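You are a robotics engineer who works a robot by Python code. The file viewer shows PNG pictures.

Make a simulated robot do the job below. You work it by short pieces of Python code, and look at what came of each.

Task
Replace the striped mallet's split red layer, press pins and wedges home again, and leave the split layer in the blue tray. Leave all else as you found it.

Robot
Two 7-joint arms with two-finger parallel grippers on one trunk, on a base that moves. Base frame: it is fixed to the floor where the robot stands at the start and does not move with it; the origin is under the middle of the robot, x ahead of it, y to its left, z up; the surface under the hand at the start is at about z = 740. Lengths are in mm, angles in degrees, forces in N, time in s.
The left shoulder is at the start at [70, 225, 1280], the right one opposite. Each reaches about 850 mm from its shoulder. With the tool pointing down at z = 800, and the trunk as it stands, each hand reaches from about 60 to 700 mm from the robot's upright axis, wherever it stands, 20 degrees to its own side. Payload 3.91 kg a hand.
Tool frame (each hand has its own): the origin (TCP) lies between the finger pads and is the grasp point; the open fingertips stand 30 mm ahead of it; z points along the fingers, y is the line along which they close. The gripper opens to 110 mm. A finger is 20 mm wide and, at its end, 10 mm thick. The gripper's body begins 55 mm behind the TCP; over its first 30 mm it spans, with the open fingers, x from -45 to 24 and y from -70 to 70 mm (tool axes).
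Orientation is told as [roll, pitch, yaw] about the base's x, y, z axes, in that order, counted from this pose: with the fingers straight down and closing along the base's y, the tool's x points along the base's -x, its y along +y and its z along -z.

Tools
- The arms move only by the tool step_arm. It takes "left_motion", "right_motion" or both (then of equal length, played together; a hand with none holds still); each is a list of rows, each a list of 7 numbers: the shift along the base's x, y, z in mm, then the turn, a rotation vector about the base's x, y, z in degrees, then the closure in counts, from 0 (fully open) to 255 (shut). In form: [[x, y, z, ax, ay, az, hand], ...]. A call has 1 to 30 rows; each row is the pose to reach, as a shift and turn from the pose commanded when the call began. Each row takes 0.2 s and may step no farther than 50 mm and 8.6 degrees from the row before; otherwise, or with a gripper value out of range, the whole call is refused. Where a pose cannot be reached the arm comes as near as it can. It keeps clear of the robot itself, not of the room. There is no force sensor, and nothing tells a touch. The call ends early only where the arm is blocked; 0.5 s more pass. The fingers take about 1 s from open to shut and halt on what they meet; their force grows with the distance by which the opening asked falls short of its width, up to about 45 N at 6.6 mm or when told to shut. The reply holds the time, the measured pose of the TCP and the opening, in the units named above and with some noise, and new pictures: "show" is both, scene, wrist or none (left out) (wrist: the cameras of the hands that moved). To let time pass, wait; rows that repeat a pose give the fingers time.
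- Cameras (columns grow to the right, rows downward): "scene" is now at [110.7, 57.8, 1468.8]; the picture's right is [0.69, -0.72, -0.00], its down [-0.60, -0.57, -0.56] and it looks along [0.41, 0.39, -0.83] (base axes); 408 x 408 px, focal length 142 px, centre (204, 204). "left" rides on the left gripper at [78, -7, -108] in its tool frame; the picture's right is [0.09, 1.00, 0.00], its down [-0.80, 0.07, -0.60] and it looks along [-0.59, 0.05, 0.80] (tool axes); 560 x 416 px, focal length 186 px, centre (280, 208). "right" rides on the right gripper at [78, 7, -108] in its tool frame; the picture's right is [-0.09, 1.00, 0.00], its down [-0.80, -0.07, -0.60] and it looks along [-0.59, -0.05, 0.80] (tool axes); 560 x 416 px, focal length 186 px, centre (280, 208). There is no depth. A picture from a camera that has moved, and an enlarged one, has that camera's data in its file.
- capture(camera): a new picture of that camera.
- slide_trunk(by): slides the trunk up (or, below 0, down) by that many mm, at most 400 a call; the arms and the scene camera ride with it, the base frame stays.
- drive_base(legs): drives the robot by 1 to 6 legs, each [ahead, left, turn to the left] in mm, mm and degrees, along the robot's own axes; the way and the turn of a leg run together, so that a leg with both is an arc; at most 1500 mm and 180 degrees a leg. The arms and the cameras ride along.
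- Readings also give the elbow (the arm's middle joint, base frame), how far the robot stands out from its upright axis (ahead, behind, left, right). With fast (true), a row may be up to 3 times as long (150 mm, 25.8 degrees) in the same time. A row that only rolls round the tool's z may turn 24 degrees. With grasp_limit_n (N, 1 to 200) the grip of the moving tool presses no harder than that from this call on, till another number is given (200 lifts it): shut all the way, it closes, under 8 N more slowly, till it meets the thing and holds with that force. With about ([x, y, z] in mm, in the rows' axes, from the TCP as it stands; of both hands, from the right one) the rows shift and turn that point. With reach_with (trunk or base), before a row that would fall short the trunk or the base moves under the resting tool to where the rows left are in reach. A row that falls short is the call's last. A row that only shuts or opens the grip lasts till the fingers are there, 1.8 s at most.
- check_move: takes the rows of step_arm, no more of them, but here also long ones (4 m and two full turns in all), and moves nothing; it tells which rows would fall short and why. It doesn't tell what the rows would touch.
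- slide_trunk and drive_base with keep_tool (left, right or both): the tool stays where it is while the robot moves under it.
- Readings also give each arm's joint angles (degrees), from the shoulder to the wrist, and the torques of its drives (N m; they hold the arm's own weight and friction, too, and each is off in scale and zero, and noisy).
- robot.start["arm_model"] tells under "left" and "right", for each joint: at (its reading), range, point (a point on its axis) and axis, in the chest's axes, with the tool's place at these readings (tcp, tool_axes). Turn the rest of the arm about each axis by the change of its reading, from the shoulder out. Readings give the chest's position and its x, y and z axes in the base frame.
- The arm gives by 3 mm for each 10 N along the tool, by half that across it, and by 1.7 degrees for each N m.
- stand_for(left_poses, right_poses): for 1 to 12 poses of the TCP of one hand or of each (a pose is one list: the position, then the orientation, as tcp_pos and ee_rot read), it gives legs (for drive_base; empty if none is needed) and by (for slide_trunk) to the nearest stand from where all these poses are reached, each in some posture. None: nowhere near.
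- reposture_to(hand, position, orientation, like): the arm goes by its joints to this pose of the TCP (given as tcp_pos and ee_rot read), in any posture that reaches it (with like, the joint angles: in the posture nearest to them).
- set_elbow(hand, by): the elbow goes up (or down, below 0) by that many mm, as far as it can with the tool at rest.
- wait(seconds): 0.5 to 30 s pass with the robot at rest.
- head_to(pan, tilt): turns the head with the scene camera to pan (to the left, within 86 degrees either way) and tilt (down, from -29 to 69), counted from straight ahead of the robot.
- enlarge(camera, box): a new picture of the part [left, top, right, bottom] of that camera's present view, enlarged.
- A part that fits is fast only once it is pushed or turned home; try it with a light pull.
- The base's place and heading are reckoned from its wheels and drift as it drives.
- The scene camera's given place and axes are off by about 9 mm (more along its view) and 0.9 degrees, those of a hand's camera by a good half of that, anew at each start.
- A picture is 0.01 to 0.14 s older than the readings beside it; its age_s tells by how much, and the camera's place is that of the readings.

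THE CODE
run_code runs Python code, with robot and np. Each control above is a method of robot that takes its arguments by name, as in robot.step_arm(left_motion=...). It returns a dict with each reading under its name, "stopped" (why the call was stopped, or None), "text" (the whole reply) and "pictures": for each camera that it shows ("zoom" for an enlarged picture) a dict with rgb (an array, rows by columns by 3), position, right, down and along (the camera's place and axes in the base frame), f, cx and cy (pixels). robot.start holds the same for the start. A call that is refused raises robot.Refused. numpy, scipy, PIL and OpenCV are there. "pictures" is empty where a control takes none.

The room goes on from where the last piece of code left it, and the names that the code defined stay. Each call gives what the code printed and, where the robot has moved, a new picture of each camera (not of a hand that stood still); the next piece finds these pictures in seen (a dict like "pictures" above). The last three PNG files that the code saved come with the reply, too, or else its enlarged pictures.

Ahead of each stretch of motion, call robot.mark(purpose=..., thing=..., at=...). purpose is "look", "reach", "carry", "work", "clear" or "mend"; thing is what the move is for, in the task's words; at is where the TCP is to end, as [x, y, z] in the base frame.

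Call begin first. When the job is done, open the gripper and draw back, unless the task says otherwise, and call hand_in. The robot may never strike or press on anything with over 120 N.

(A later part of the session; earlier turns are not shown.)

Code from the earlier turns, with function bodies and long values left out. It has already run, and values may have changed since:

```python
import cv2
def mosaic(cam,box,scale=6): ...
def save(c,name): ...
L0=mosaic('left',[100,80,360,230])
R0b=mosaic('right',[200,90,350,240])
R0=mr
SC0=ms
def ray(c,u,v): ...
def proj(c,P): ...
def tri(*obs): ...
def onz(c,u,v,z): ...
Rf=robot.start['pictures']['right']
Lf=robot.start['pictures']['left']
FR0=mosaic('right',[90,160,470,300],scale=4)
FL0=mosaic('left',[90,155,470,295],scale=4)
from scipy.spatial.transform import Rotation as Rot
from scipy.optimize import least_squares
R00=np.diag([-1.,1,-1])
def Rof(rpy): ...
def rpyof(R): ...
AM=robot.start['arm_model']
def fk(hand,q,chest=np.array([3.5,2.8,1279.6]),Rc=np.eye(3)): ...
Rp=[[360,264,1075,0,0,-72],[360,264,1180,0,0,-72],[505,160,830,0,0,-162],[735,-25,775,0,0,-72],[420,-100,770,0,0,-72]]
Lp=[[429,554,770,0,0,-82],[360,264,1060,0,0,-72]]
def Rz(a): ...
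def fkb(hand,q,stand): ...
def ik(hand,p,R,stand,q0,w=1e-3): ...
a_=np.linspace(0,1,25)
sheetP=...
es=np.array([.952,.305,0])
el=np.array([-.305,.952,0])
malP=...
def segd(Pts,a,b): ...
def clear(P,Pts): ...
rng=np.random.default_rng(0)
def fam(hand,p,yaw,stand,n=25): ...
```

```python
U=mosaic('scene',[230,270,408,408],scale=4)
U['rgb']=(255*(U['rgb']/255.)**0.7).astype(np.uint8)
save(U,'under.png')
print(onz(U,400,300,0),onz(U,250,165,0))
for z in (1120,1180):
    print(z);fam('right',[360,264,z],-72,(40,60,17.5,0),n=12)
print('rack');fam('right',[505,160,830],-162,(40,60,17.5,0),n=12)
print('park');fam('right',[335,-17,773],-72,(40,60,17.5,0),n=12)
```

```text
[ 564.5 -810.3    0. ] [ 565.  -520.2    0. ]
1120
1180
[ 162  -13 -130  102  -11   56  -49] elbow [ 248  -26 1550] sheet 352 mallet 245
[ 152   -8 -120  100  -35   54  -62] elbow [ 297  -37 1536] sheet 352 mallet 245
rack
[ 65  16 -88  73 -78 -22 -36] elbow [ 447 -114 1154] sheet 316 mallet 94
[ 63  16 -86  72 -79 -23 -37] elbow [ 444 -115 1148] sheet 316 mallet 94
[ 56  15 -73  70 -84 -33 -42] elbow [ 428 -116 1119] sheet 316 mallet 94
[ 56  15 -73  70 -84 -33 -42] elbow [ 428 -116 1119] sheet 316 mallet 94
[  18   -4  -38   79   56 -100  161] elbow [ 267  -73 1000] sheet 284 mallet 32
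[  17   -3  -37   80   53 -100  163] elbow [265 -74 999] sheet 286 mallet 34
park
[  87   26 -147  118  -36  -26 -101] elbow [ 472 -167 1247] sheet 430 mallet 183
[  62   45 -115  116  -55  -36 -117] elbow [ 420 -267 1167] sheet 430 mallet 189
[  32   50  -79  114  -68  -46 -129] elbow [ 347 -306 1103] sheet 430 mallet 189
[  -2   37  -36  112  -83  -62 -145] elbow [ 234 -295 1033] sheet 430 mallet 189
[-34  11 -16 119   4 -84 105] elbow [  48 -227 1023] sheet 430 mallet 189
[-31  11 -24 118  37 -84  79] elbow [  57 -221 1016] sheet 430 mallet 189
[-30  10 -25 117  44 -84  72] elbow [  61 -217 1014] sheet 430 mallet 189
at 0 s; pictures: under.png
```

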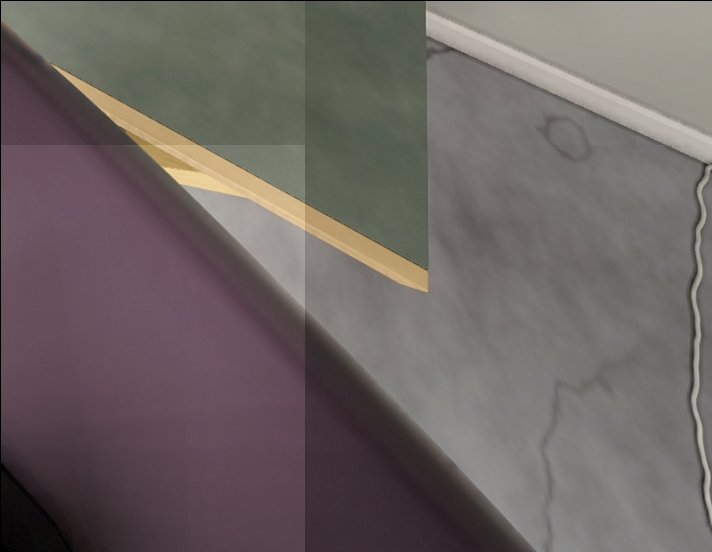

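```python
robot.mark(purpose='reach',thing="striped mallet's wedges",at=[433,269,1224])
r=robot.drive_base(legs=[[48,53,17.5]])
print(r['text'])
r=robot.head_to(pan=0,tilt=60)
print(r['text'])
ST=r
```

```text
clock: 1.9
left_tcp_pos: [180.1, 554.0, 1217.6]
left_ee_rot: [-0.2, 0.2, 17.5]
left_opening: 109.8
left_joint angles: [30.0, 135.3, -13.7, 125.2, -83.8, 44.4, 110.0]
left_joint torques: [4.24, 13.09, 4.88, -4.25, 0.04, 0.08, 0.01]
left_elbow: [-108.0, 473.1, 1473.0]
right_tcp_pos: [431.6, 269.7, 1224.4]
right_ee_rot: [-0.2, 0.0, 17.5]
right_opening: 109.8
right_joint angles: [148.4, -7.1, -122.7, 86.4, -50.6, 60.1, -172.0]
right_joint torques: [13.48, 10.44, 3.74, -7.52, 0.04, 0.05, -0.18]
right_elbow: [316.2, -37.0, 1524.8]
trunk travel left (down, up): [-775.0, 165.0]
robot x, y, heading: [41.0, 56.3, 17.9]
stands out: [482.0, 265.0, 520.0, 283.0]
chest position: [42.4, 63.5, 1280.1]
chest axes: [[0.9539, 0.3002, -0.0028], [-0.3002, 0.9539, -0.0032], [0.0017, 0.0039, 1.0]]
head pan, tilt: [43.8, 55.5]
clock: 3.4
left_tcp_pos: [179.6, 553.2, 1218.6]
left_ee_rot: [-0.1, 0.1, 17.5]
left_opening: 109.8
left_joint angles: [30.0, 135.3, -13.7, 125.3, -83.8, 44.4, 110.0]
left_joint torques: [3.68, 12.59, 4.98, -4.32, 0.09, 0.0, -0.02]
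left_elbow: [-108.0, 473.1, 1473.0]
right_tcp_pos: [431.4, 269.0, 1225.4]
right_ee_rot: [-0.1, 0.0, 17.5]
right_opening: 109.8
right_joint angles: [148.4, -7.0, -122.7, 86.4, -50.6, 60.1, -172.0]
right_joint torques: [12.98, 10.22, 3.63, -7.47, 0.08, 0.12, -0.17]
right_elbow: [316.2, -37.0, 1524.8]
trunk travel left (down, up): [-775.0, 165.0]
robot x, y, heading: [41.1, 56.3, 17.9]
stands out: [481.0, 265.0, 519.0, 284.0]
chest position: [42.5, 62.6, 1279.1]
chest axes: [[0.9539, 0.3001, -0.0026], [-0.3001, 0.9539, -0.0022], [0.0018, 0.0029, 1.0]]
head pan, tilt: [0.0, 59.9]
at 3 s; pictures: scene, right, left
```

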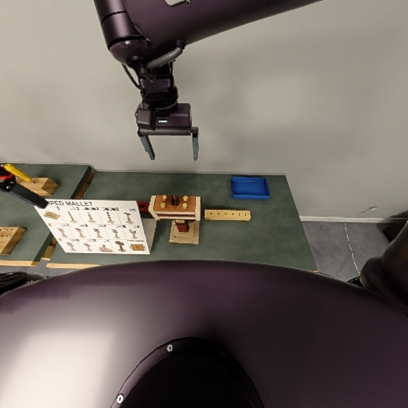

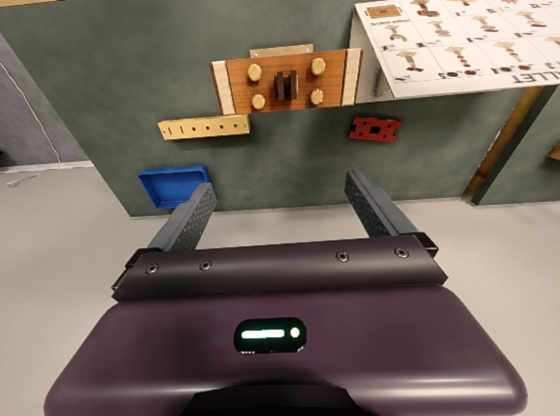

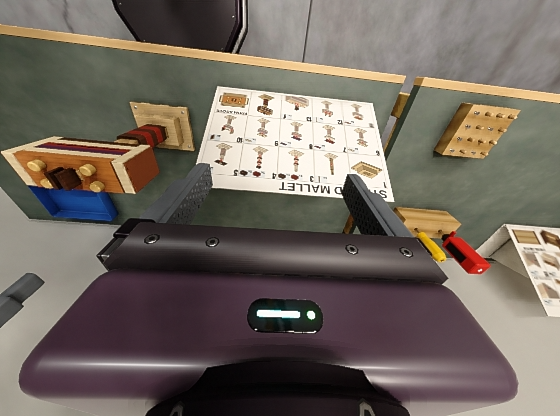

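```python
np.set_printoptions(precision=2,suppress=True,linewidth=150)
for i in range(4):
    c=robot.capture(camera='right')
    print(c.keys() if i==0 else '',c['pictures']['right']['position'],c['pictures']['right']['along']*100)
R1=mosaic('right',[130,35,415,225]);save(R1,'r1.png')
S1=mosaic('scene',[130,165,285,260]);save(S1,'s1.png')
L1=mosaic('left',[0,90,210,230]);save(L1,'l1.png')
```

```text
dict_keys(['stopped', 'text', 'taken', 'pictures']) [ 356.9  250.4 1333. ] [ 57.95  12.63 -80.51]
 [ 356.9  250.4 1333. ] [ 57.95  12.63 -80.51]
 [ 356.9  250.4 1333. ] [ 57.95  12.63 -80.51]
 [ 356.9  250.4 1333. ] [ 57.95  12.63 -80.51]
at 3 s; pictures: r1.png, s1.png, l1.png
```

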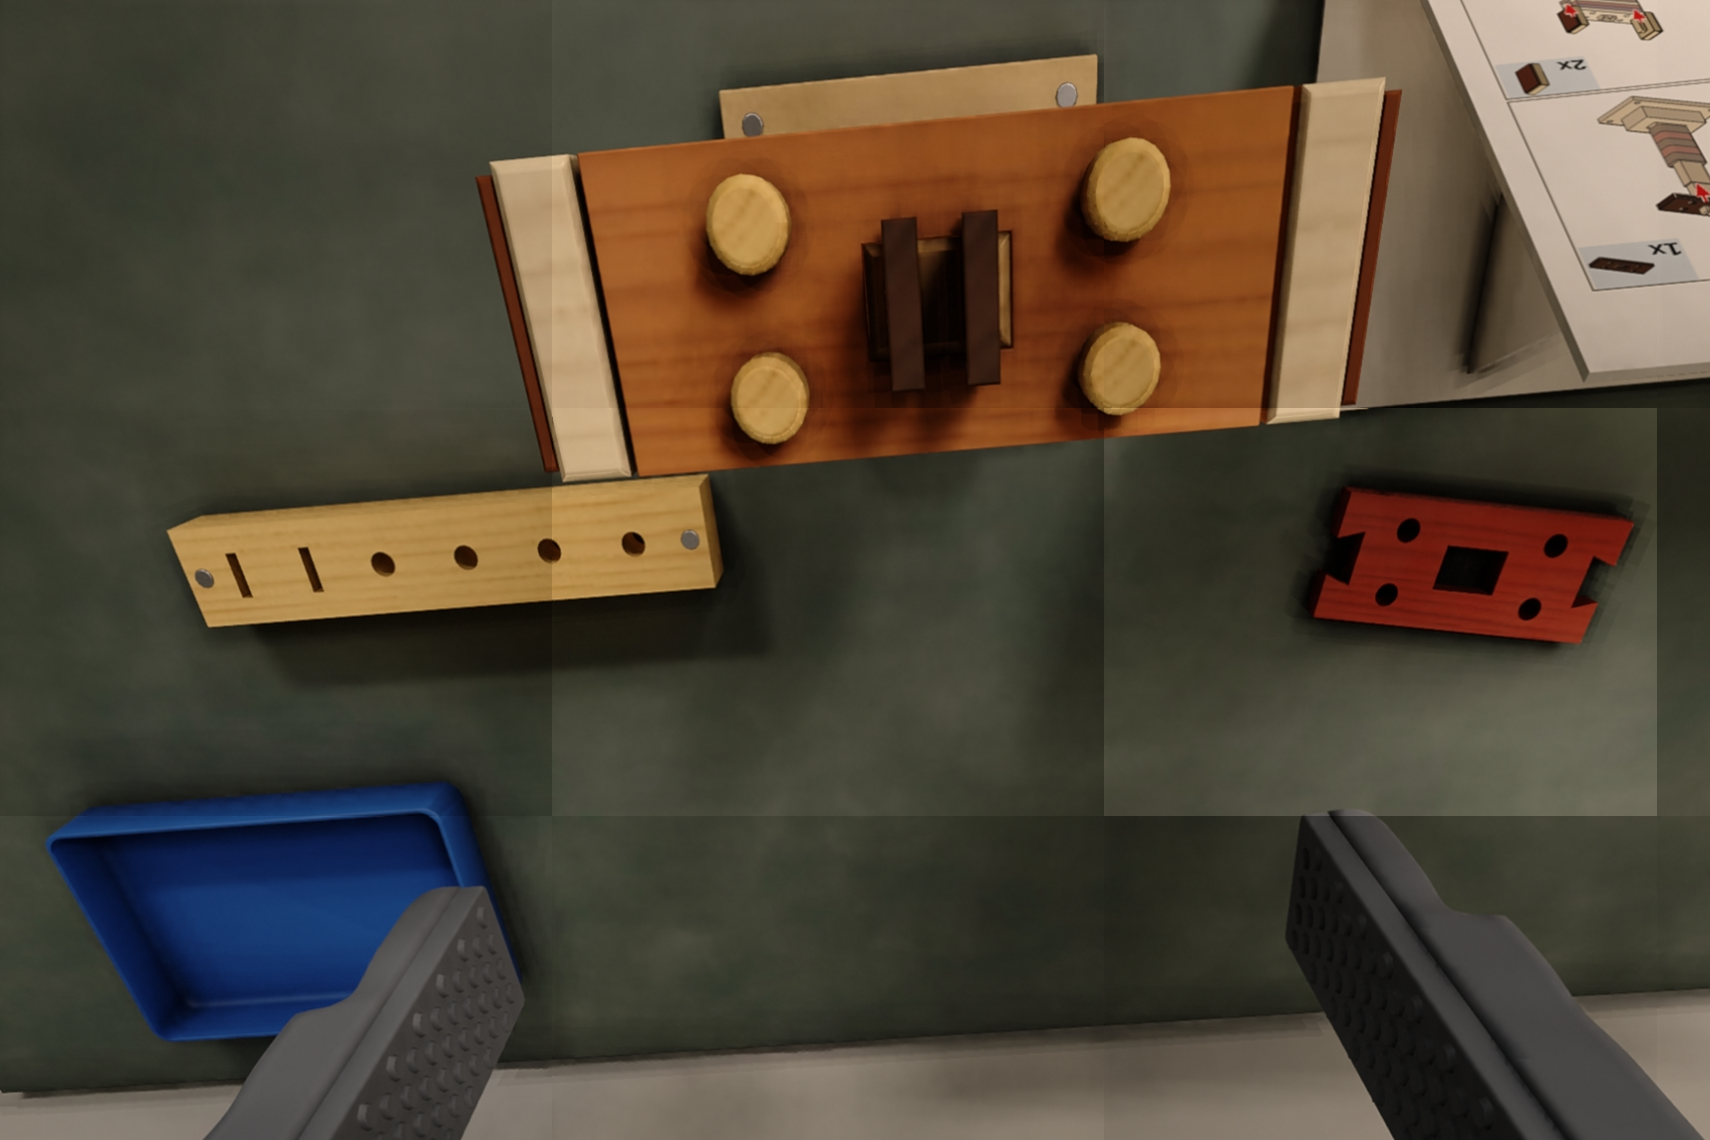

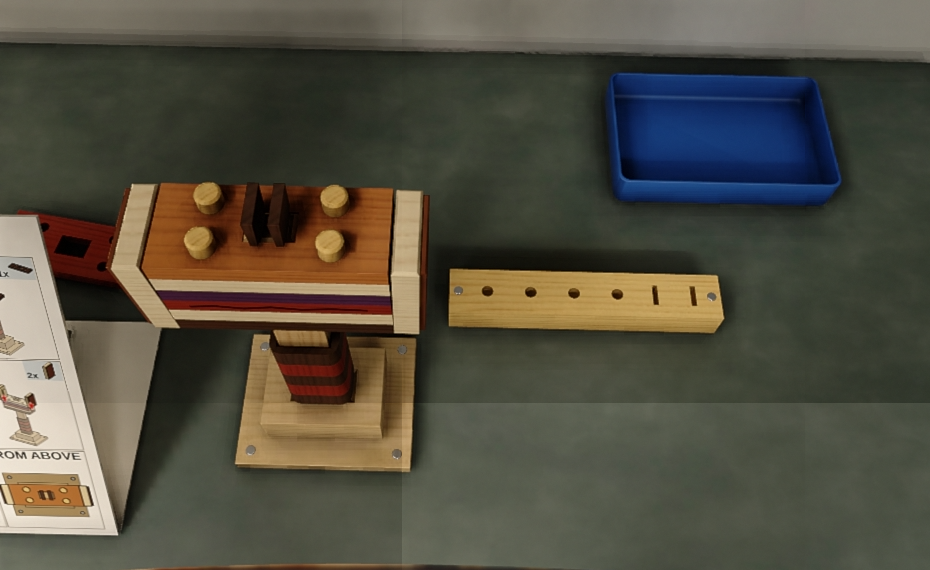

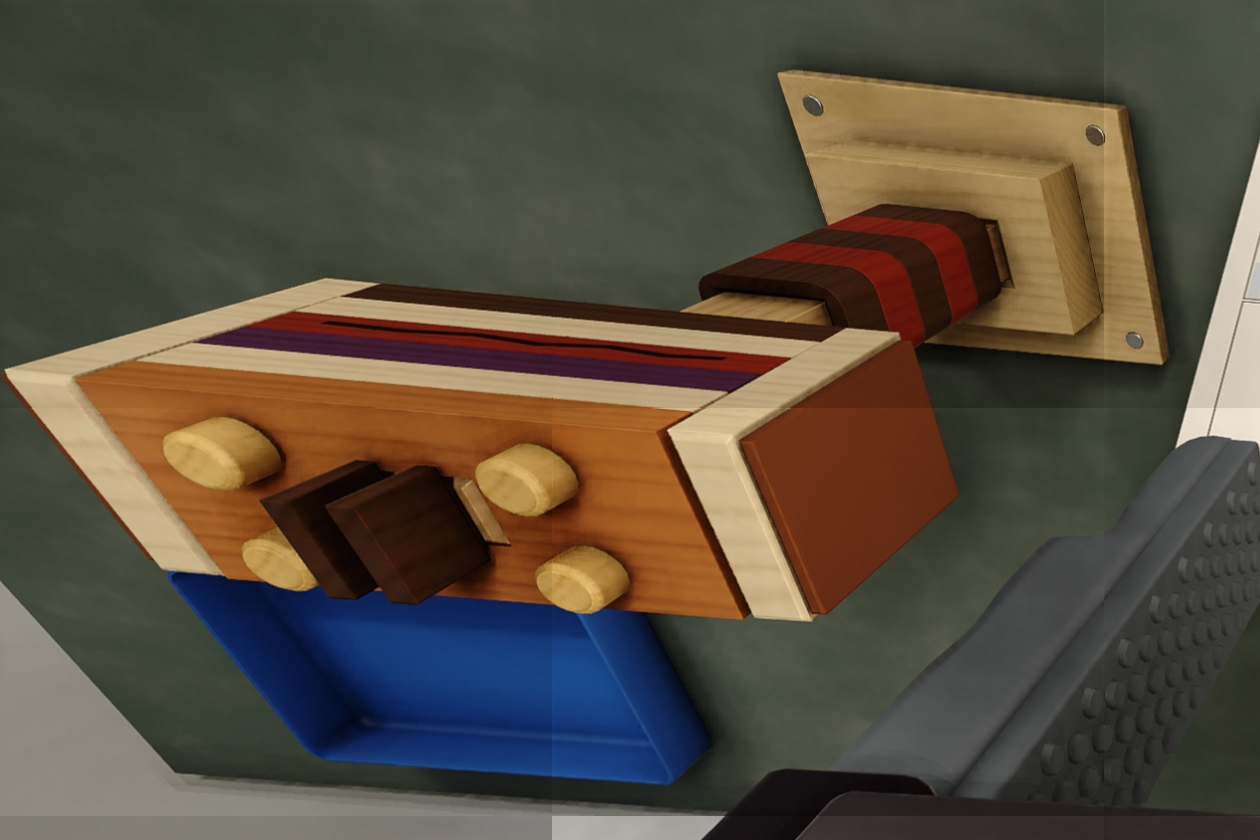

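```python
from scipy.spatial.transform import Slerp
def pose(r,h): return np.array(r[h+'_tcp_pos'],float),Rof(r[h+'_ee_rot'])
CMD={h:list(pose(ST,h)) for h in ('left','right')}
GR={'left':0,'right':0}
def cnt(op): return float(np.clip(255*(1-op/110.),0,255))
def toR(y): return Rof([0,0,y]) if np.isscalar(y) else np.array(y)
def plan(h,wps,v=40.,w=7.5,rc=25.,vend=None,n=None):
    """wps: (pos, yaw or R or None, grip or None). Rounded corners, eased ends. v mm/row, w deg/row"""
    p0,R0_=CMD[h];Ps=[p0];Rs=[R0_];Gs=[GR[h]]
    for p,y,g in wps:
        Ps.append(np.array(p,float));Rs.append(Rs[-1] if y is None else toR(y));Gs.append(Gs[-1] if g is None else g)
    L=[max(np.linalg.norm(Ps[i+1]-Ps[i])/v,np.degrees(Rot.from_matrix(Rs[i+1]@Rs[i].T).magnitude())/w,1e-3) for i in range(len(wps))]
    T=np.r_[0,np.cumsum(L)];Ps=np.array(Ps)
    sl=Slerp(T,Rot.from_matrix(Rs))
    def pos(t):
        for i in range(1,len(T)-1):
            d=min(rc/v,L[i-1]/2,L[i]/2)
            if abs(t-T[i])<d:
                a=Ps[i]+(Ps[i-1]-Ps[i])*d/L[i-1];b=Ps[i]+(Ps[i+1]-Ps[i])*d/L[i];u=(t-T[i]+d)/(2*d)
                return (1-u)**2*a+2*u*(1-u)*Ps[i]+u*u*b
        return np.array([np.interp(t,T,Ps[:,k]) for k in range(3)])
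    N=n or int(np.ceil(T[-1]+(1.4 if T[-1]>1.5 else 0)-1e-6))
    N=max(N,1)
    sp=np.ones(N)
    if N>=3: sp[0]=.5;sp[-1]=.35;sp[-2]=.75
    ts=np.cumsum(sp)/sp.sum()*T[-1];ts[-1]=T[-1]
    rows=[]
    for t in ts:
        R=sl(min(t,T[-1])).as_matrix()
        rows.append(list(pos(t)-p0)+list(np.degrees(Rot.from_matrix(R@R0_.T).as_rotvec()))+[float(np.interp(t,T,Gs))])
    return [[float(x) for x in r_] for r_ in rows]
LOG=[]
def run(show=None,quiet=False,**kw):
    global ST
    rows={h:kw.pop(h) for h in ('left','right') if h in kw}
    N=max(len(v) for v in rows.values())
    for h in rows: rows[h]=rows[h]+[rows[h][-1]]*(N-len(rows[h]))
    a={h+'_motion':rows[h] for h in rows}
    if show: a['show']=show
    r=robot.step_arm(**a,**kw);ST=r
    for h in rows:
        l=rows[h][-1]
        CMD[h]=[CMD[h][0]+np.array(l[:3]),Rot.from_rotvec(np.radians(l[3:6])).as_matrix()@CMD[h][1]];GR[h]=l[6]
        LOG.append((h,CMD[h][0].copy(),CMD[h][1].copy(),r))
        if not quiet: rep(h)
    if r['stopped']: print('STOPPED',r['stopped']);print(r['text'])
    return r
def rep(h):
    p,R=pose(ST,h)
    print(h,'t',ST['clock'],'pos',p,'rot',ST[h+'_ee_rot'],'err',p-CMD[h][0],'open',ST[h+'_opening'],'\n   q',ST[h+'_joint angles'],'tau',ST[h+'_joint torques'],'chest',ST['chest position'])
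def go(h,wps,show=None,quiet=False,lim=None,**kw):
    rows=plan(h,wps,**kw)
    ex={} if lim is None else {'grasp_limit_n':lim}
    return run(show=show,quiet=quiet,**{h:rows},**ex)
def grip(h,g,lim=None,quiet=False):
    ex={} if lim is None else {'grasp_limit_n':lim}
    return run(quiet=quiet,**{h:[[0,0,0,0,0,0,float(g)]]},**ex)
def chk(h,wps,**kw): print(robot.check_move(**{h+'_motion':plan(h,wps,**kw)})['text'])
print('wedge L top near',tri((R1,980,212),(L1,340,502),(S1,249,211)))
print('top corners',[onz(R1,*p,1046) for p in [(579,154),(1292,86),(1259,425),(637,475)]])
print('wedge tops',[onz(R1,*p,1072) for p in [(962,212),(997,210),(999,383),(968,385),(881,220),(916,217),(924,389),(893,390)]])
ST1=ST
chk('right',[([357,272,1145],-72.3,cnt(50))])
```

```text
wedge L top near (array([ 351.28,  265.2 , 1077.11]), array([2.58, 5.21, 4.13]))
top corners [array([ 361.64,  184.61, 1046.  ]), array([ 320.9 ,  320.43, 1046.  ]), array([ 377.22,  337.74, 1046.  ]), array([ 418.12,  200.72, 1046.  ])]
wedge tops [array([ 354.34,  261.22, 1072.  ]), array([ 352.63,  267.55, 1072.  ]), array([ 379.72,  275.45, 1072.  ]), array([ 381.42,  269.41, 1072.  ]), array([ 358.81,  246.63, 1072.  ]), array([ 356.94,  252.96, 1072.  ]), array([ 384.03,  260.87, 1072.  ]), array([ 385.57,  254.76, 1072.  ])]
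every row is in reach
at 3 s; pictures: scene
```

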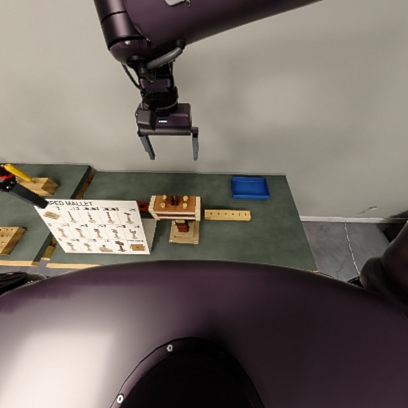

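```python
robot.mark(purpose='reach',thing="striped mallet's left wedge",at=[362,270,1145])
r=go('right',[([362,270,1145],-73,cnt(50))])
ST2=r
R2=mosaic('right',[150,40,410,260]);save(R2,'r2.png')
R2b=mosaic('right',[90,130,470,300],scale=4)
L2=mosaic('left',[0,90,210,260]);save(L2,'l2.png')
```

```text
right t 7.8 pos [ 362.3  267.1 1144.9] rot [0.0, 0.0, -73.0] err [ 0.3 -2.9 -0.1] open 49.9 
   q [128.4, -3.2, -102.3, 96.7, -70.1, 36.2, -77.3] tau [13.71, 8.06, 6.91, -5.19, 0.04, 0.04, -0.14] chest [42.6, 62.7, 1279.1]
at 8 s; pictures: scene, right, r2.png, l2.png
```

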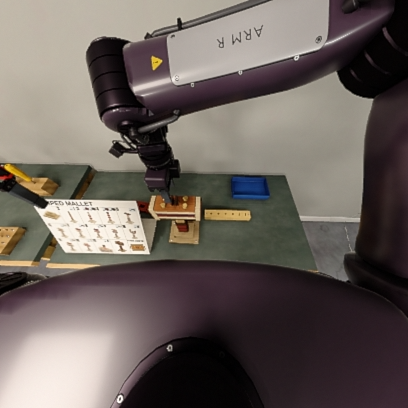

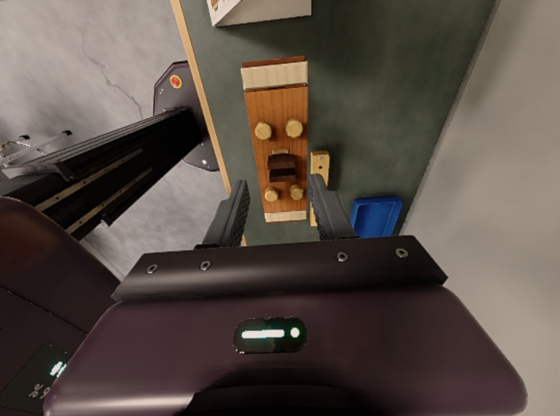

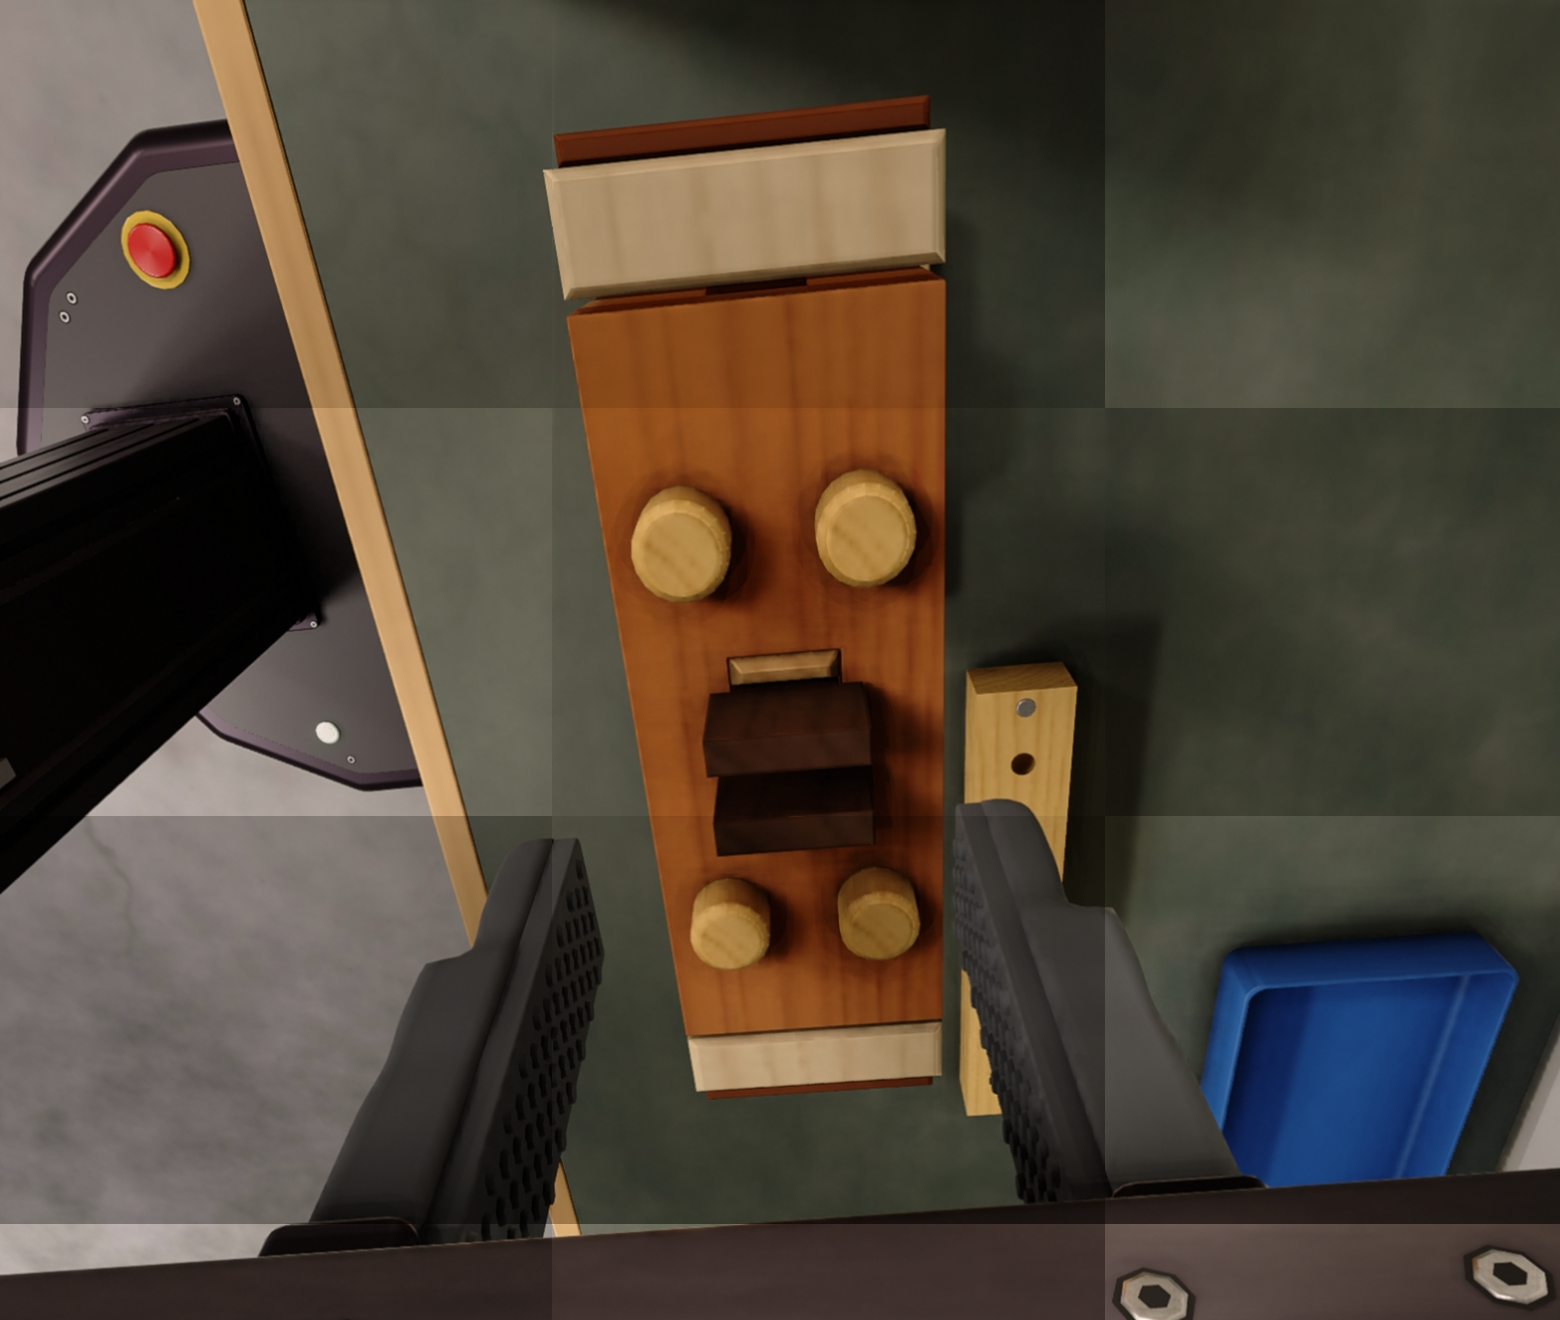

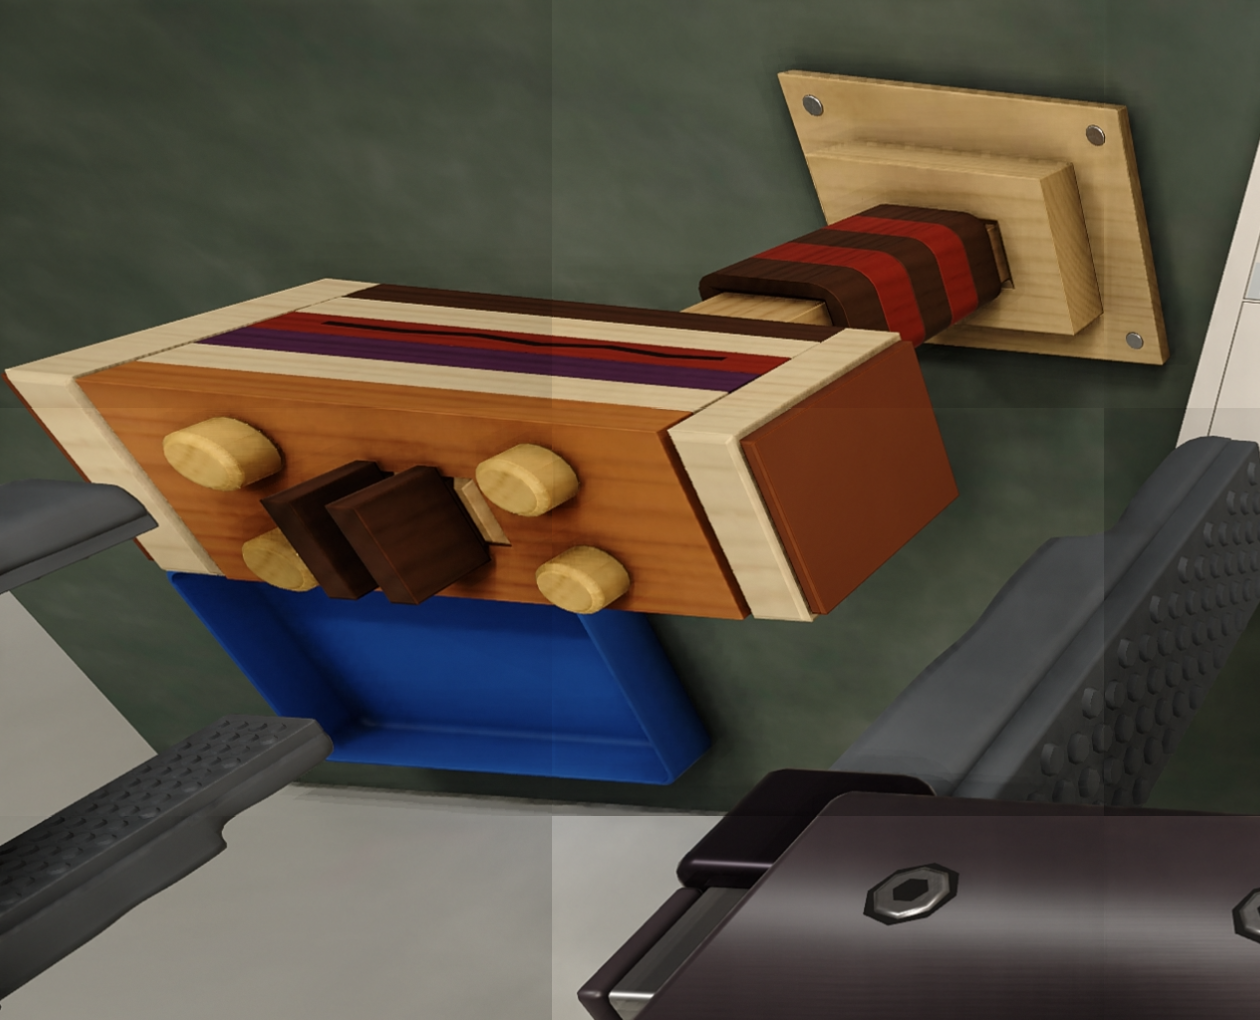

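```python
# nominal mounts from readings
def mount(c,r,h):
    p,R=pose(r,h);Rc=np.stack([c['right'],c['down'],c['along']],1)
    return R.T@(np.array(c['position'])-p),R.T@Rc
for c,r_,h in [(R1,ST1,'right'),(R2,ST2,'right'),(Rf,robot.start,'right'),(L1,ST1,'left'),(L2,ST2,'left'),(Lf,robot.start,'left')]:
    t,Rm=mount(c,r_,h);print(h,t,np.round(Rm[:,2],4)*100,np.round(Rm[:,0],4)*100)
def corr(c,x):
    """x: 3 shift (camera axes), 3 rot deg (camera axes)"""
    Rc=np.stack([c['right'],c['down'],c['along']],1)
    u,_,vt=np.linalg.svd(Rc);Rc=u@vt
    Rn=Rc@Rot.from_rotvec(np.radians(x[3:6])).as_matrix()
    d=dict(c);d['position']=np.array(c['position'])+Rc@x[:3];d['right'],d['down'],d['along']=Rn.T
    return d
def drift(c,x):
    R=Rz(x[2]);d=dict(c);d['position']=R@c['position']+np.array([x[0],x[1],0])
    for k in ('right','down','along'): d[k]=R@c[k]
    return d
V={'R1':(R1,'right',0),'R2':(R2,'right',0),'L1':(L1,'left',0),'S1':(S1,'scene',0),'R0':(R0,'right',1),'R0b':(R0b,'right',1),'L0':(L0,'left',1),'SC0':(SC0,'scene',1)}
OB={
'tNR':{'R1':(579,154),'R2':(688,1035),'L1':(76,380),'S1':(389,284),'R0':(384,364),'L0':(168,541),'SC0':(737,420)},
'tNL':{'R1':(1292,86),'R2':(568,317),'L1':(657,432),'S1':(143,276),'L0':(657,430),'SC0':(537,332)},
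'tFL':{'R1':(1259,425),'R2':(945,280),'L1':(742,618),'S1':(161,183),'R0':(1143,368),'L0':(739,628),'SC0':(579,270)},
'tFR':{'R1':(637,475),'R2':(941,1020),'L1':(226,578),'S1':(392,188),'R0':(417,660),'L0':(297,714),'SC0':(771,347)},
'rs1':{'R1':(690,539),'R2':(1025,707),'S1':(458,290),'R0b':(706,216),'SC0':(799,488)},
'h1':{'R1':(633,543),'R2':(1022,764),'S1':(487,291),'R0b':(651,239),'SC0':(826,499)},
'h2':{'R1':(549,550),'S1':(531,292),'R0b':(571,272),'SC0':(868,517)},
'h3':{'R1':(466,557),'S1':(574,293),'R0b':(495,304),'SC0':(910,536)},
'h4':{'R1':(383,564),'S1':(617,294),'R0b':(420,335),'SC0':(954,555)},
's1':{'R1':(311,570),'S1':(655,295),'R0b':(357,360),'SC0':(994,572)},
's2':{'R1':(239,575),'S1':(693,296),'R0b':(295,386),'SC0':(1034,589)},
'rs2':{'R1':(204,578),'S1':(711,296),'R0b':(266,398),'SC0':(1054,598)},
'rFL':{'R1':(715,587),'R2':(1077,686),'S1':(450,268),'R0b':(735,255),'SC0':(799,466)},
'rNR':{'R1':(168,531),'R2':(968,1115),'R0b':(232,366)},
'sNR':{'R1':(752,125),'L1':(812,105),'S1':(397,454),'R0':(121,331),'L0':(565,226),'SC0':(683,607)},
'sNL':{'R1':(1066,95),'L1':(1095,135),'S1':(250,450),'R0':(446,170),'L0':(819,162),'SC0':(559,547)},
'sFL':{'L1':(1134,340),'S1':(264,347),'L0':(884,370),'SC0':(607,465)},
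'sFR':{'S1':(402,350),'R0':(176,587),'SC0':(726,519)},
'pNR':{'R1':(746,219),'R2':(728,935),'S1':(330,241),'R0':(597,357),'SC0':(697,365)},
'pNL':{'R1':(1129,184),'R2':(680,553),'S1':(197,238),'R0':(1050,152),'SC0':(590,322)},
'pFL':{'R1':(1123,367),'R2':(866,537),'S1':(206,194),'R0':(1013,360),'SC0':(612,289)},
'pFR':{'R1':(767,397),'R2':(882,928),'S1':(335,196),'R0':(595,534),'SC0':(717,331)},
'wLNL':{'R1':(997,210),'R2':(704,742),'L1':(343,512)},
'wLFL':{'R1':(999,383),'R2':(871,731),'L1':(414,604)},
'wRNR':{'R1':(881,220),'R2':(717,856),'L1':(261,500)},
'wRFR':{'R1':(893,390),'R2':(874,843)},
'redh1':{'R1':(1386,595),'R0':(868,564),'L0':(1229,503)},
'redh2':{'R1':(1529,609),'R0':(1052,521),'L0':(1366,497)},
'redFR':{'R1':(1315,616),'R0':(783,617),'L0':(1170,528)},
}
FING=[('right',FR0,robot.start,109.8,(1,-1),(483,92)),('right',FR0,robot.start,109.8,(-1,-1),(510,167)),('right',FR0,robot.start,109.8,(1,1),(1028,44)),('right',FR0,robot.start,109.8,(-1,1),(1020,125)),
('right',R2,ST2,49.9,(1,-1),(579,838)),('right',R2,ST2,49.9,(-1,-1),(604,955)),('right',R2,ST2,49.9,(1,1),(956,806)),
('left',FL0,robot.start,109.8,(1,-1),(478,36)),('left',FL0,robot.start,109.8,(-1,-1),(491,118)),('left',FL0,robot.start,109.8,(1,1),(1031,76)),('left',FL0,robot.start,109.8,(-1,1),(1004,154))]
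names=list(OB)
X0=np.array([tri(*[(V[v][0],*uv) for v,uv in OB[n].items()])[0] for n in names])
idx={'right':0,'left':6,'scene':12}
def res(x,det=False):
    cs={}
    for v,(c,h,d) in V.items():
        cc=corr(c,x[idx[h]:idx[h]+6]);cs[v]=drift(cc,x[18:21]) if d else cc
    X=x[24:].reshape(-1,3);o=[];dd={}
    for i,n in enumerate(names):
        for v,uv in OB[n].items():
            e=proj(cs[v],X[i])-uv;o+=list(e/(1.2 if not V[v][2] else 1.5));dd[n,v]=e
    for h,c,r_,op,sg,uv in FING:
        p,R=pose(r_,h);P=p+R@np.array([sg[0]*(10+x[21]),sg[1]*(op/2+x[22]),30+x[23]])
        e=proj(corr(c,x[idx[h]:idx[h]+6]),P)-uv;o+=list(e/2);dd[h,op,sg]=e
    for h,i in idx.items():
        k=1 if h=='scene' else .55
        o+=list(x[i:i+3]/(6*k))+list(x[i+3:i+6]/(.6*k))
    o+=list(x[18:21]/np.array([5,5,.5]))+list(x[21:24]/np.array([1,.5,.5]))
    return dd if det else np.array(o)
s=least_squares(res,np.r_[np.zeros(24),X0.ravel()],loss='soft_l1')
x=s.x;print(x[:18].reshape(3,6),x[18:24],'rms',np.sqrt(np.mean(s.fun**2)))
C=np.linalg.inv(s.jac.T@s.jac);sd=np.sqrt(np.diag(C));print(sd[:18].reshape(3,6))
PT={n:x[24+3*i:27+3*i] for i,n in enumerate(names)}
for i,n in enumerate(names): print(n,PT[n],sd[24+3*i:27+3*i])
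print({k:np.round(e,1) for k,e in res(x,True).items() if np.abs(e).max()>2.5})
CAL={h:x[i:i+6].copy() for h,i in idx.items()}
```

```text
right [  76.65    4.48 -107.61] [-59.07  -5.24  80.52] [-8.76 99.62  0.07]
right [  76.79    5.7  -106.6 ] [-59.22  -5.26  80.4 ] [-8.71 99.62  0.11]
right [  79.4     5.81 -108.11] [-59.27  -5.29  80.37] [-8.8  99.61  0.07]
left [  78.58   -8.71 -107.25] [-59.17   5.12  80.46] [ 8.74 99.61  0.09]
left [  78.58   -8.71 -107.35] [-59.16   5.12  80.46] [ 8.73 99.62  0.08]
left [  79.49   -7.09 -108.45] [-59.35   5.1   80.32] [ 8.62 99.63  0.04]
[[  1.38  -1.2   -0.82   0.19   0.06   0.47]
 [  0.85   5.28   1.47  -0.09   0.     0.37]
 [  5.14  -4.   -17.41  -0.     0.16  -0.15]] [ 0.85  0.58 -0.35 -0.55  1.18  0.07] rms 1.0222747037125708
[[0.23 0.41 0.64 0.05 0.06 0.05]
 [0.38 0.44 0.8  0.07 0.08 0.05]
 [1.2  1.36 1.31 0.12 0.11 0.1 ]]
tNR [ 358.3   188.1  1050.82] [0.2  0.23 0.76]
tNL [ 318.82  321.8  1050.48] [0.18 0.2  0.79]
tFL [ 374.01  337.99 1051.21] [0.19 0.16 0.76]
tFR [ 413.21  204.14 1051.31] [0.27 0.25 0.78]
rs1 [494.23 182.55 769.26] [0.56 0.47 1.87]
h1 [501.54 156.6  770.03] [0.59 0.51 1.89]
h2 [513.12 117.86 769.81] [0.91 0.6  2.59]
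h3 [524.48  79.6  769.67] [0.95 0.69 2.52]
h4 [535.97  40.94 769.44] [1.   0.8  2.51]
s1 [545.78   7.26 769.43] [1.06 0.91 2.52]
s2 [555.4  -26.43 769.88] [1.1  1.05 2.57]
rs2 [560.02 -42.56 770.48] [1.11 1.09 2.49]
rFL [513.2  196.59 770.05] [0.61 0.47 1.93]
rNR [542.26 -56.85 768.54] [0.94 1.41 2.5 ]
sNR [337.61 188.72 751.91] [0.39 0.43 1.38]
sNL [302.08 309.6  751.42] [0.4  0.41 1.35]
sFL [393.77 336.75 751.6 ] [0.9  0.59 2.06]
sFR [430.08 215.88 750.34] [1.01 1.1  4.39]
pNR [ 361.33  223.57 1062.84] [0.2 0.3 0.9]
pNL [ 340.54  294.24 1063.49] [0.21 0.17 0.77]
pFL [ 369.73  302.64 1062.8 ] [0.18 0.21 0.83]
pFR [ 390.65  231.43 1062.58] [0.25 0.2  0.79]
wLNL [ 349.92  269.43 1079.04] [0.17 0.24 0.89]
wLFL [ 376.37  276.88 1077.29] [0.21 0.24 0.81]
wRNR [ 355.8   248.92 1076.8 ] [0.2  0.23 0.78]
wRFR [ 382.09  256.78 1076.91] [0.2  0.25 0.92]
redh1 [452.13 522.78 751.19] [0.71 1.2  2.22]
redh2 [443.41 596.84 750.56] [0.75 1.49 2.28]
redFR [469.39 492.52 751.04] [0.77 1.12 2.2 ]
{('tNR', 'S1'): array([-1. , -9.8]), ('tNR', 'SC0'): array([-0.5, -7.1]), ('tNL', 'S1'): array([-0.8, -6.4]), ('tNL', 'L0'): array([-5.2,  0.5]), ('tFL', 'R1'): array([-1.5, -2.5]), ('tFR', 'R0'): array([-0.1,  3.1]), ('pNL', 'R2'): array([-4., -0.]), ('pFR', 'R2'): array([-3.2,  0. ]), ('wLNL', 'R2'): array([-0.2,  4.2]), ('right', 109.8, (1, -1)): array([4.5, 5.8]), ('right', 109.8, (-1, -1)): array([3.4, 4.4]), ('right', 109.8, (1, 1)): array([1.3, 6.5]), ('right', 109.8, (-1, 1)): array([-1.1,  5. ]), ('right', 49.9, (1, 1)): array([ 7.5, -2.1])}
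at 8 s; pictures: none, as the robot has not moved
```

```python
for nm,r_ in [('start',robot.start),('ST1',ST1),('ST2',ST2)]:
    for h in ('left','right'):
        ch=np.array(r_['chest position']);Rc=np.array(r_['chest axes']).T
        P,A,t,Rt=fk(h,r_[h+'_joint angles'],ch,Rc)
        print(nm,h,r_[h+'_tcp_pos'],r_[h+'_ee_rot'],'fk',t,rpyof(Rt),'elbow',r_[h+'_elbow'],P[3])
for c,h in [(Rf,'right'),(R1,'right'),(R2,'right'),(Lf,'left'),(L1,'left'),(L2,'left')]:
    sg=1 if h=='right' else -1
    Rc=np.stack([c['right'],c['down'],c['along']],1)
    print(h,c['position'],c['age_s'])
print(seen['right']['position'],seen['right']['age_s'])
print(robot.capture(camera='right')['text'],robot.capture(camera='right')['taken'])
print(ST2['text'])
```

```text
start left [282.1, 427.7, 1217.6] [-0.1, 0.1, 0.0] fk [ 278.79  425.73 1220.2 ] [ 0.1  -0.15  0.1 ] elbow [-17.5, 438.9, 1472.0] [ -18.25  439.39 1471.16]
start right [437.2, 81.0, 1224.3] [-0.1, 0.0, 0.0] fk [ 433.34   78.47 1226.56] [ 0.06 -0.14  0.02] elbow [233.7, -169.8, 1526.3] [ 233.92 -172.26 1526.33]
ST1 left [179.6, 553.2, 1218.6] [-0.1, 0.1, 17.5] fk [ 178.07  548.29 1219.33] [ 0.   -0.01 17.46] elbow [-108.0, 473.1, 1473.0] [-108.95  472.64 1470.82]
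ST1 right [431.4, 269.0, 1225.4] [-0.1, 0.0, 17.5] fk [ 430.05  263.73 1225.29] [-0.02 -0.01 17.41] elbow [316.2, -37.0, 1524.8] [ 315.07  -34.63 1525.45]
ST2 left [179.6, 553.2, 1218.5] [-0.1, 0.1, 17.5] fk [ 178.16  548.39 1219.3 ] [ 0.   -0.01 17.46] elbow [-108.0, 473.1, 1473.0] [-108.84  472.74 1470.82]
ST2 right [362.3, 267.1, 1144.9] [0.0, 0.0, -73.0] fk [ 359.13  263.13 1145.31] [  0.09   0.17 -73.  ] elbow [389.4, -31.8, 1459.1] [ 389.31  -29.01 1461.27]
right [ 357.8   87.  1332.4] 0.131
right [ 356.9  250.4 1333. ] 0.128
right [ 345.3  342.2 1251.5] 0.111
left [ 202.8  420.8 1326.2] 0.114
left [ 107.4  521.5 1326. ] 0.111
left [ 107.4  521.5 1326. ] 0.127
[ 345.3  342.2 1251.5] 0.111
taken 
clock: 7.8
left_tcp_pos: [179.6, 553.2, 1218.5]
left_ee_rot: [-0.1, 0.1, 17.5]
left_opening: 109.8
left_joint angles: [30.0, 135.3, -13.7, 125.3, -83.8, 44.4, 110.0]
left_joint torques: [3.98, 12.44, 4.8, -4.39, 0.11, 0.01, -0.04]
left_elbow: [-108.0, 473.1, 1473.0]
right_tcp_pos: [362.3, 267.1, 1144.9]
right_ee_rot: [0.0, 0.0, -73.0]
right_opening: 49.9
right_joint angles: [128.4, -3.2, -102.3, 96.7, -70.1, 36.2, -77.3]
right_joint torques: [13.71, 8.06, 6.91, -5.19, 0.04, 0.04, -0.14]
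right_elbow: [389.4, -31.8, 1459.1]
right joints allow a turn about the tool's z of: [250.0, -120.0]
trunk travel left (down, up): [-775.0, 165.0]
robot x, y, heading: [41.1, 56.3, 17.9]
stands out: [425.0, 265.0, 519.0, 280.0]
chest position: [42.6, 62.7, 1279.1]
chest axes: [[0.9539, 0.3001, -0.0027], [-0.3001, 0.9539, -0.0022], [0.0019, 0.0029, 1.0]]
head pan, tilt: [0.0, 59.9]
at 8 s; pictures: none, as the robot has not moved
```

```python
from scipy.ndimage import map_coordinates, gaussian_filter1d
def mosaic(cam,box,scale=6):
    W,H=(408,408) if cam=='scene' else (560,416)
    tw,th=int(W/scale),int(H/scale)
    l,t,r_,b=box
    out=np.zeros((int((b-t)*scale),int((r_-l)*scale),3),np.uint8)
    base=robot.capture(camera=cam)['pictures'][cam]
    y=t
    while y<b:
        x=l
        while x<r_:
            x0=min(x,W-tw);y0=min(y,H-th)
            z=robot.enlarge(camera=cam,box=[x0,y0,x0+tw,y0+th])['pictures']['zoom']
            s=z['f']/base['f'];k=scale/s
            g=base['rgb'][y0:y0+th,x0:x0+tw].reshape(-1,3).mean(0)/z['rgb'].reshape(-1,3).mean(0)
            im=np.clip(z['rgb']*g,0,255).astype(np.uint8)
            M=np.array([[k,0,(-z['cx']/s+base['cx']-l)*scale+0.5*k-0.5],[0,k,(-z['cy']/s+base['cy']-t)*scale+0.5*k-0.5]])
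            w=cv2.warpAffine(im,M,(out.shape[1],out.shape[0]),flags=cv2.INTER_LINEAR)
            m=cv2.warpAffine(np.ones(im.shape[:2],np.float32),M,(out.shape[1],out.shape[0]))>0.999
            out[m]=w[m]
            x+=tw-1
        y+=th-1
    c=dict(base); c['rgb']=out; c['f']=base['f']*scale; c['cx']=(base['cx']-l)*scale; c['cy']=(base['cy']-t)*scale;c['cam']=cam
    return c
def crop(c,u,v,h=30,k=5,gam=.7,marks=()):
    u0,v0=int(u-h),int(v-h)
    M=np.array([[k,0,-u0*k+.5*k-.5],[0,k,-v0*k+.5*k-.5]],float)
    im=cv2.warpAffine(c['rgb'],M,(2*h*k,2*h*k),flags=cv2.INTER_CUBIC)
    im=(255*(im/255.)**gam).astype(np.uint8).copy()
    for m in [(u,v)]+list(marks):
        a,b=int(round((m[0]-u0+.5)*k-.5)),int(round((m[1]-v0+.5)*k-.5))
        cv2.drawMarker(im,(a,b),(0,255,0),cv2.MARKER_CROSS,14,1)
    return im
def sheet(ims,cols=4):
    ims=list(ims)
    while len(ims)%cols: ims.append(np.zeros_like(ims[0]))
    return np.vstack([np.hstack(ims[i:i+cols]) for i in range(0,len(ims),cols)])
save(sheet([crop(c,*uv) for h,c,r_,op,sg,uv in FING]+[crop(R2,953,925)]),'fing.png')
```

```text
at 8 s; pictures: fing.png
```

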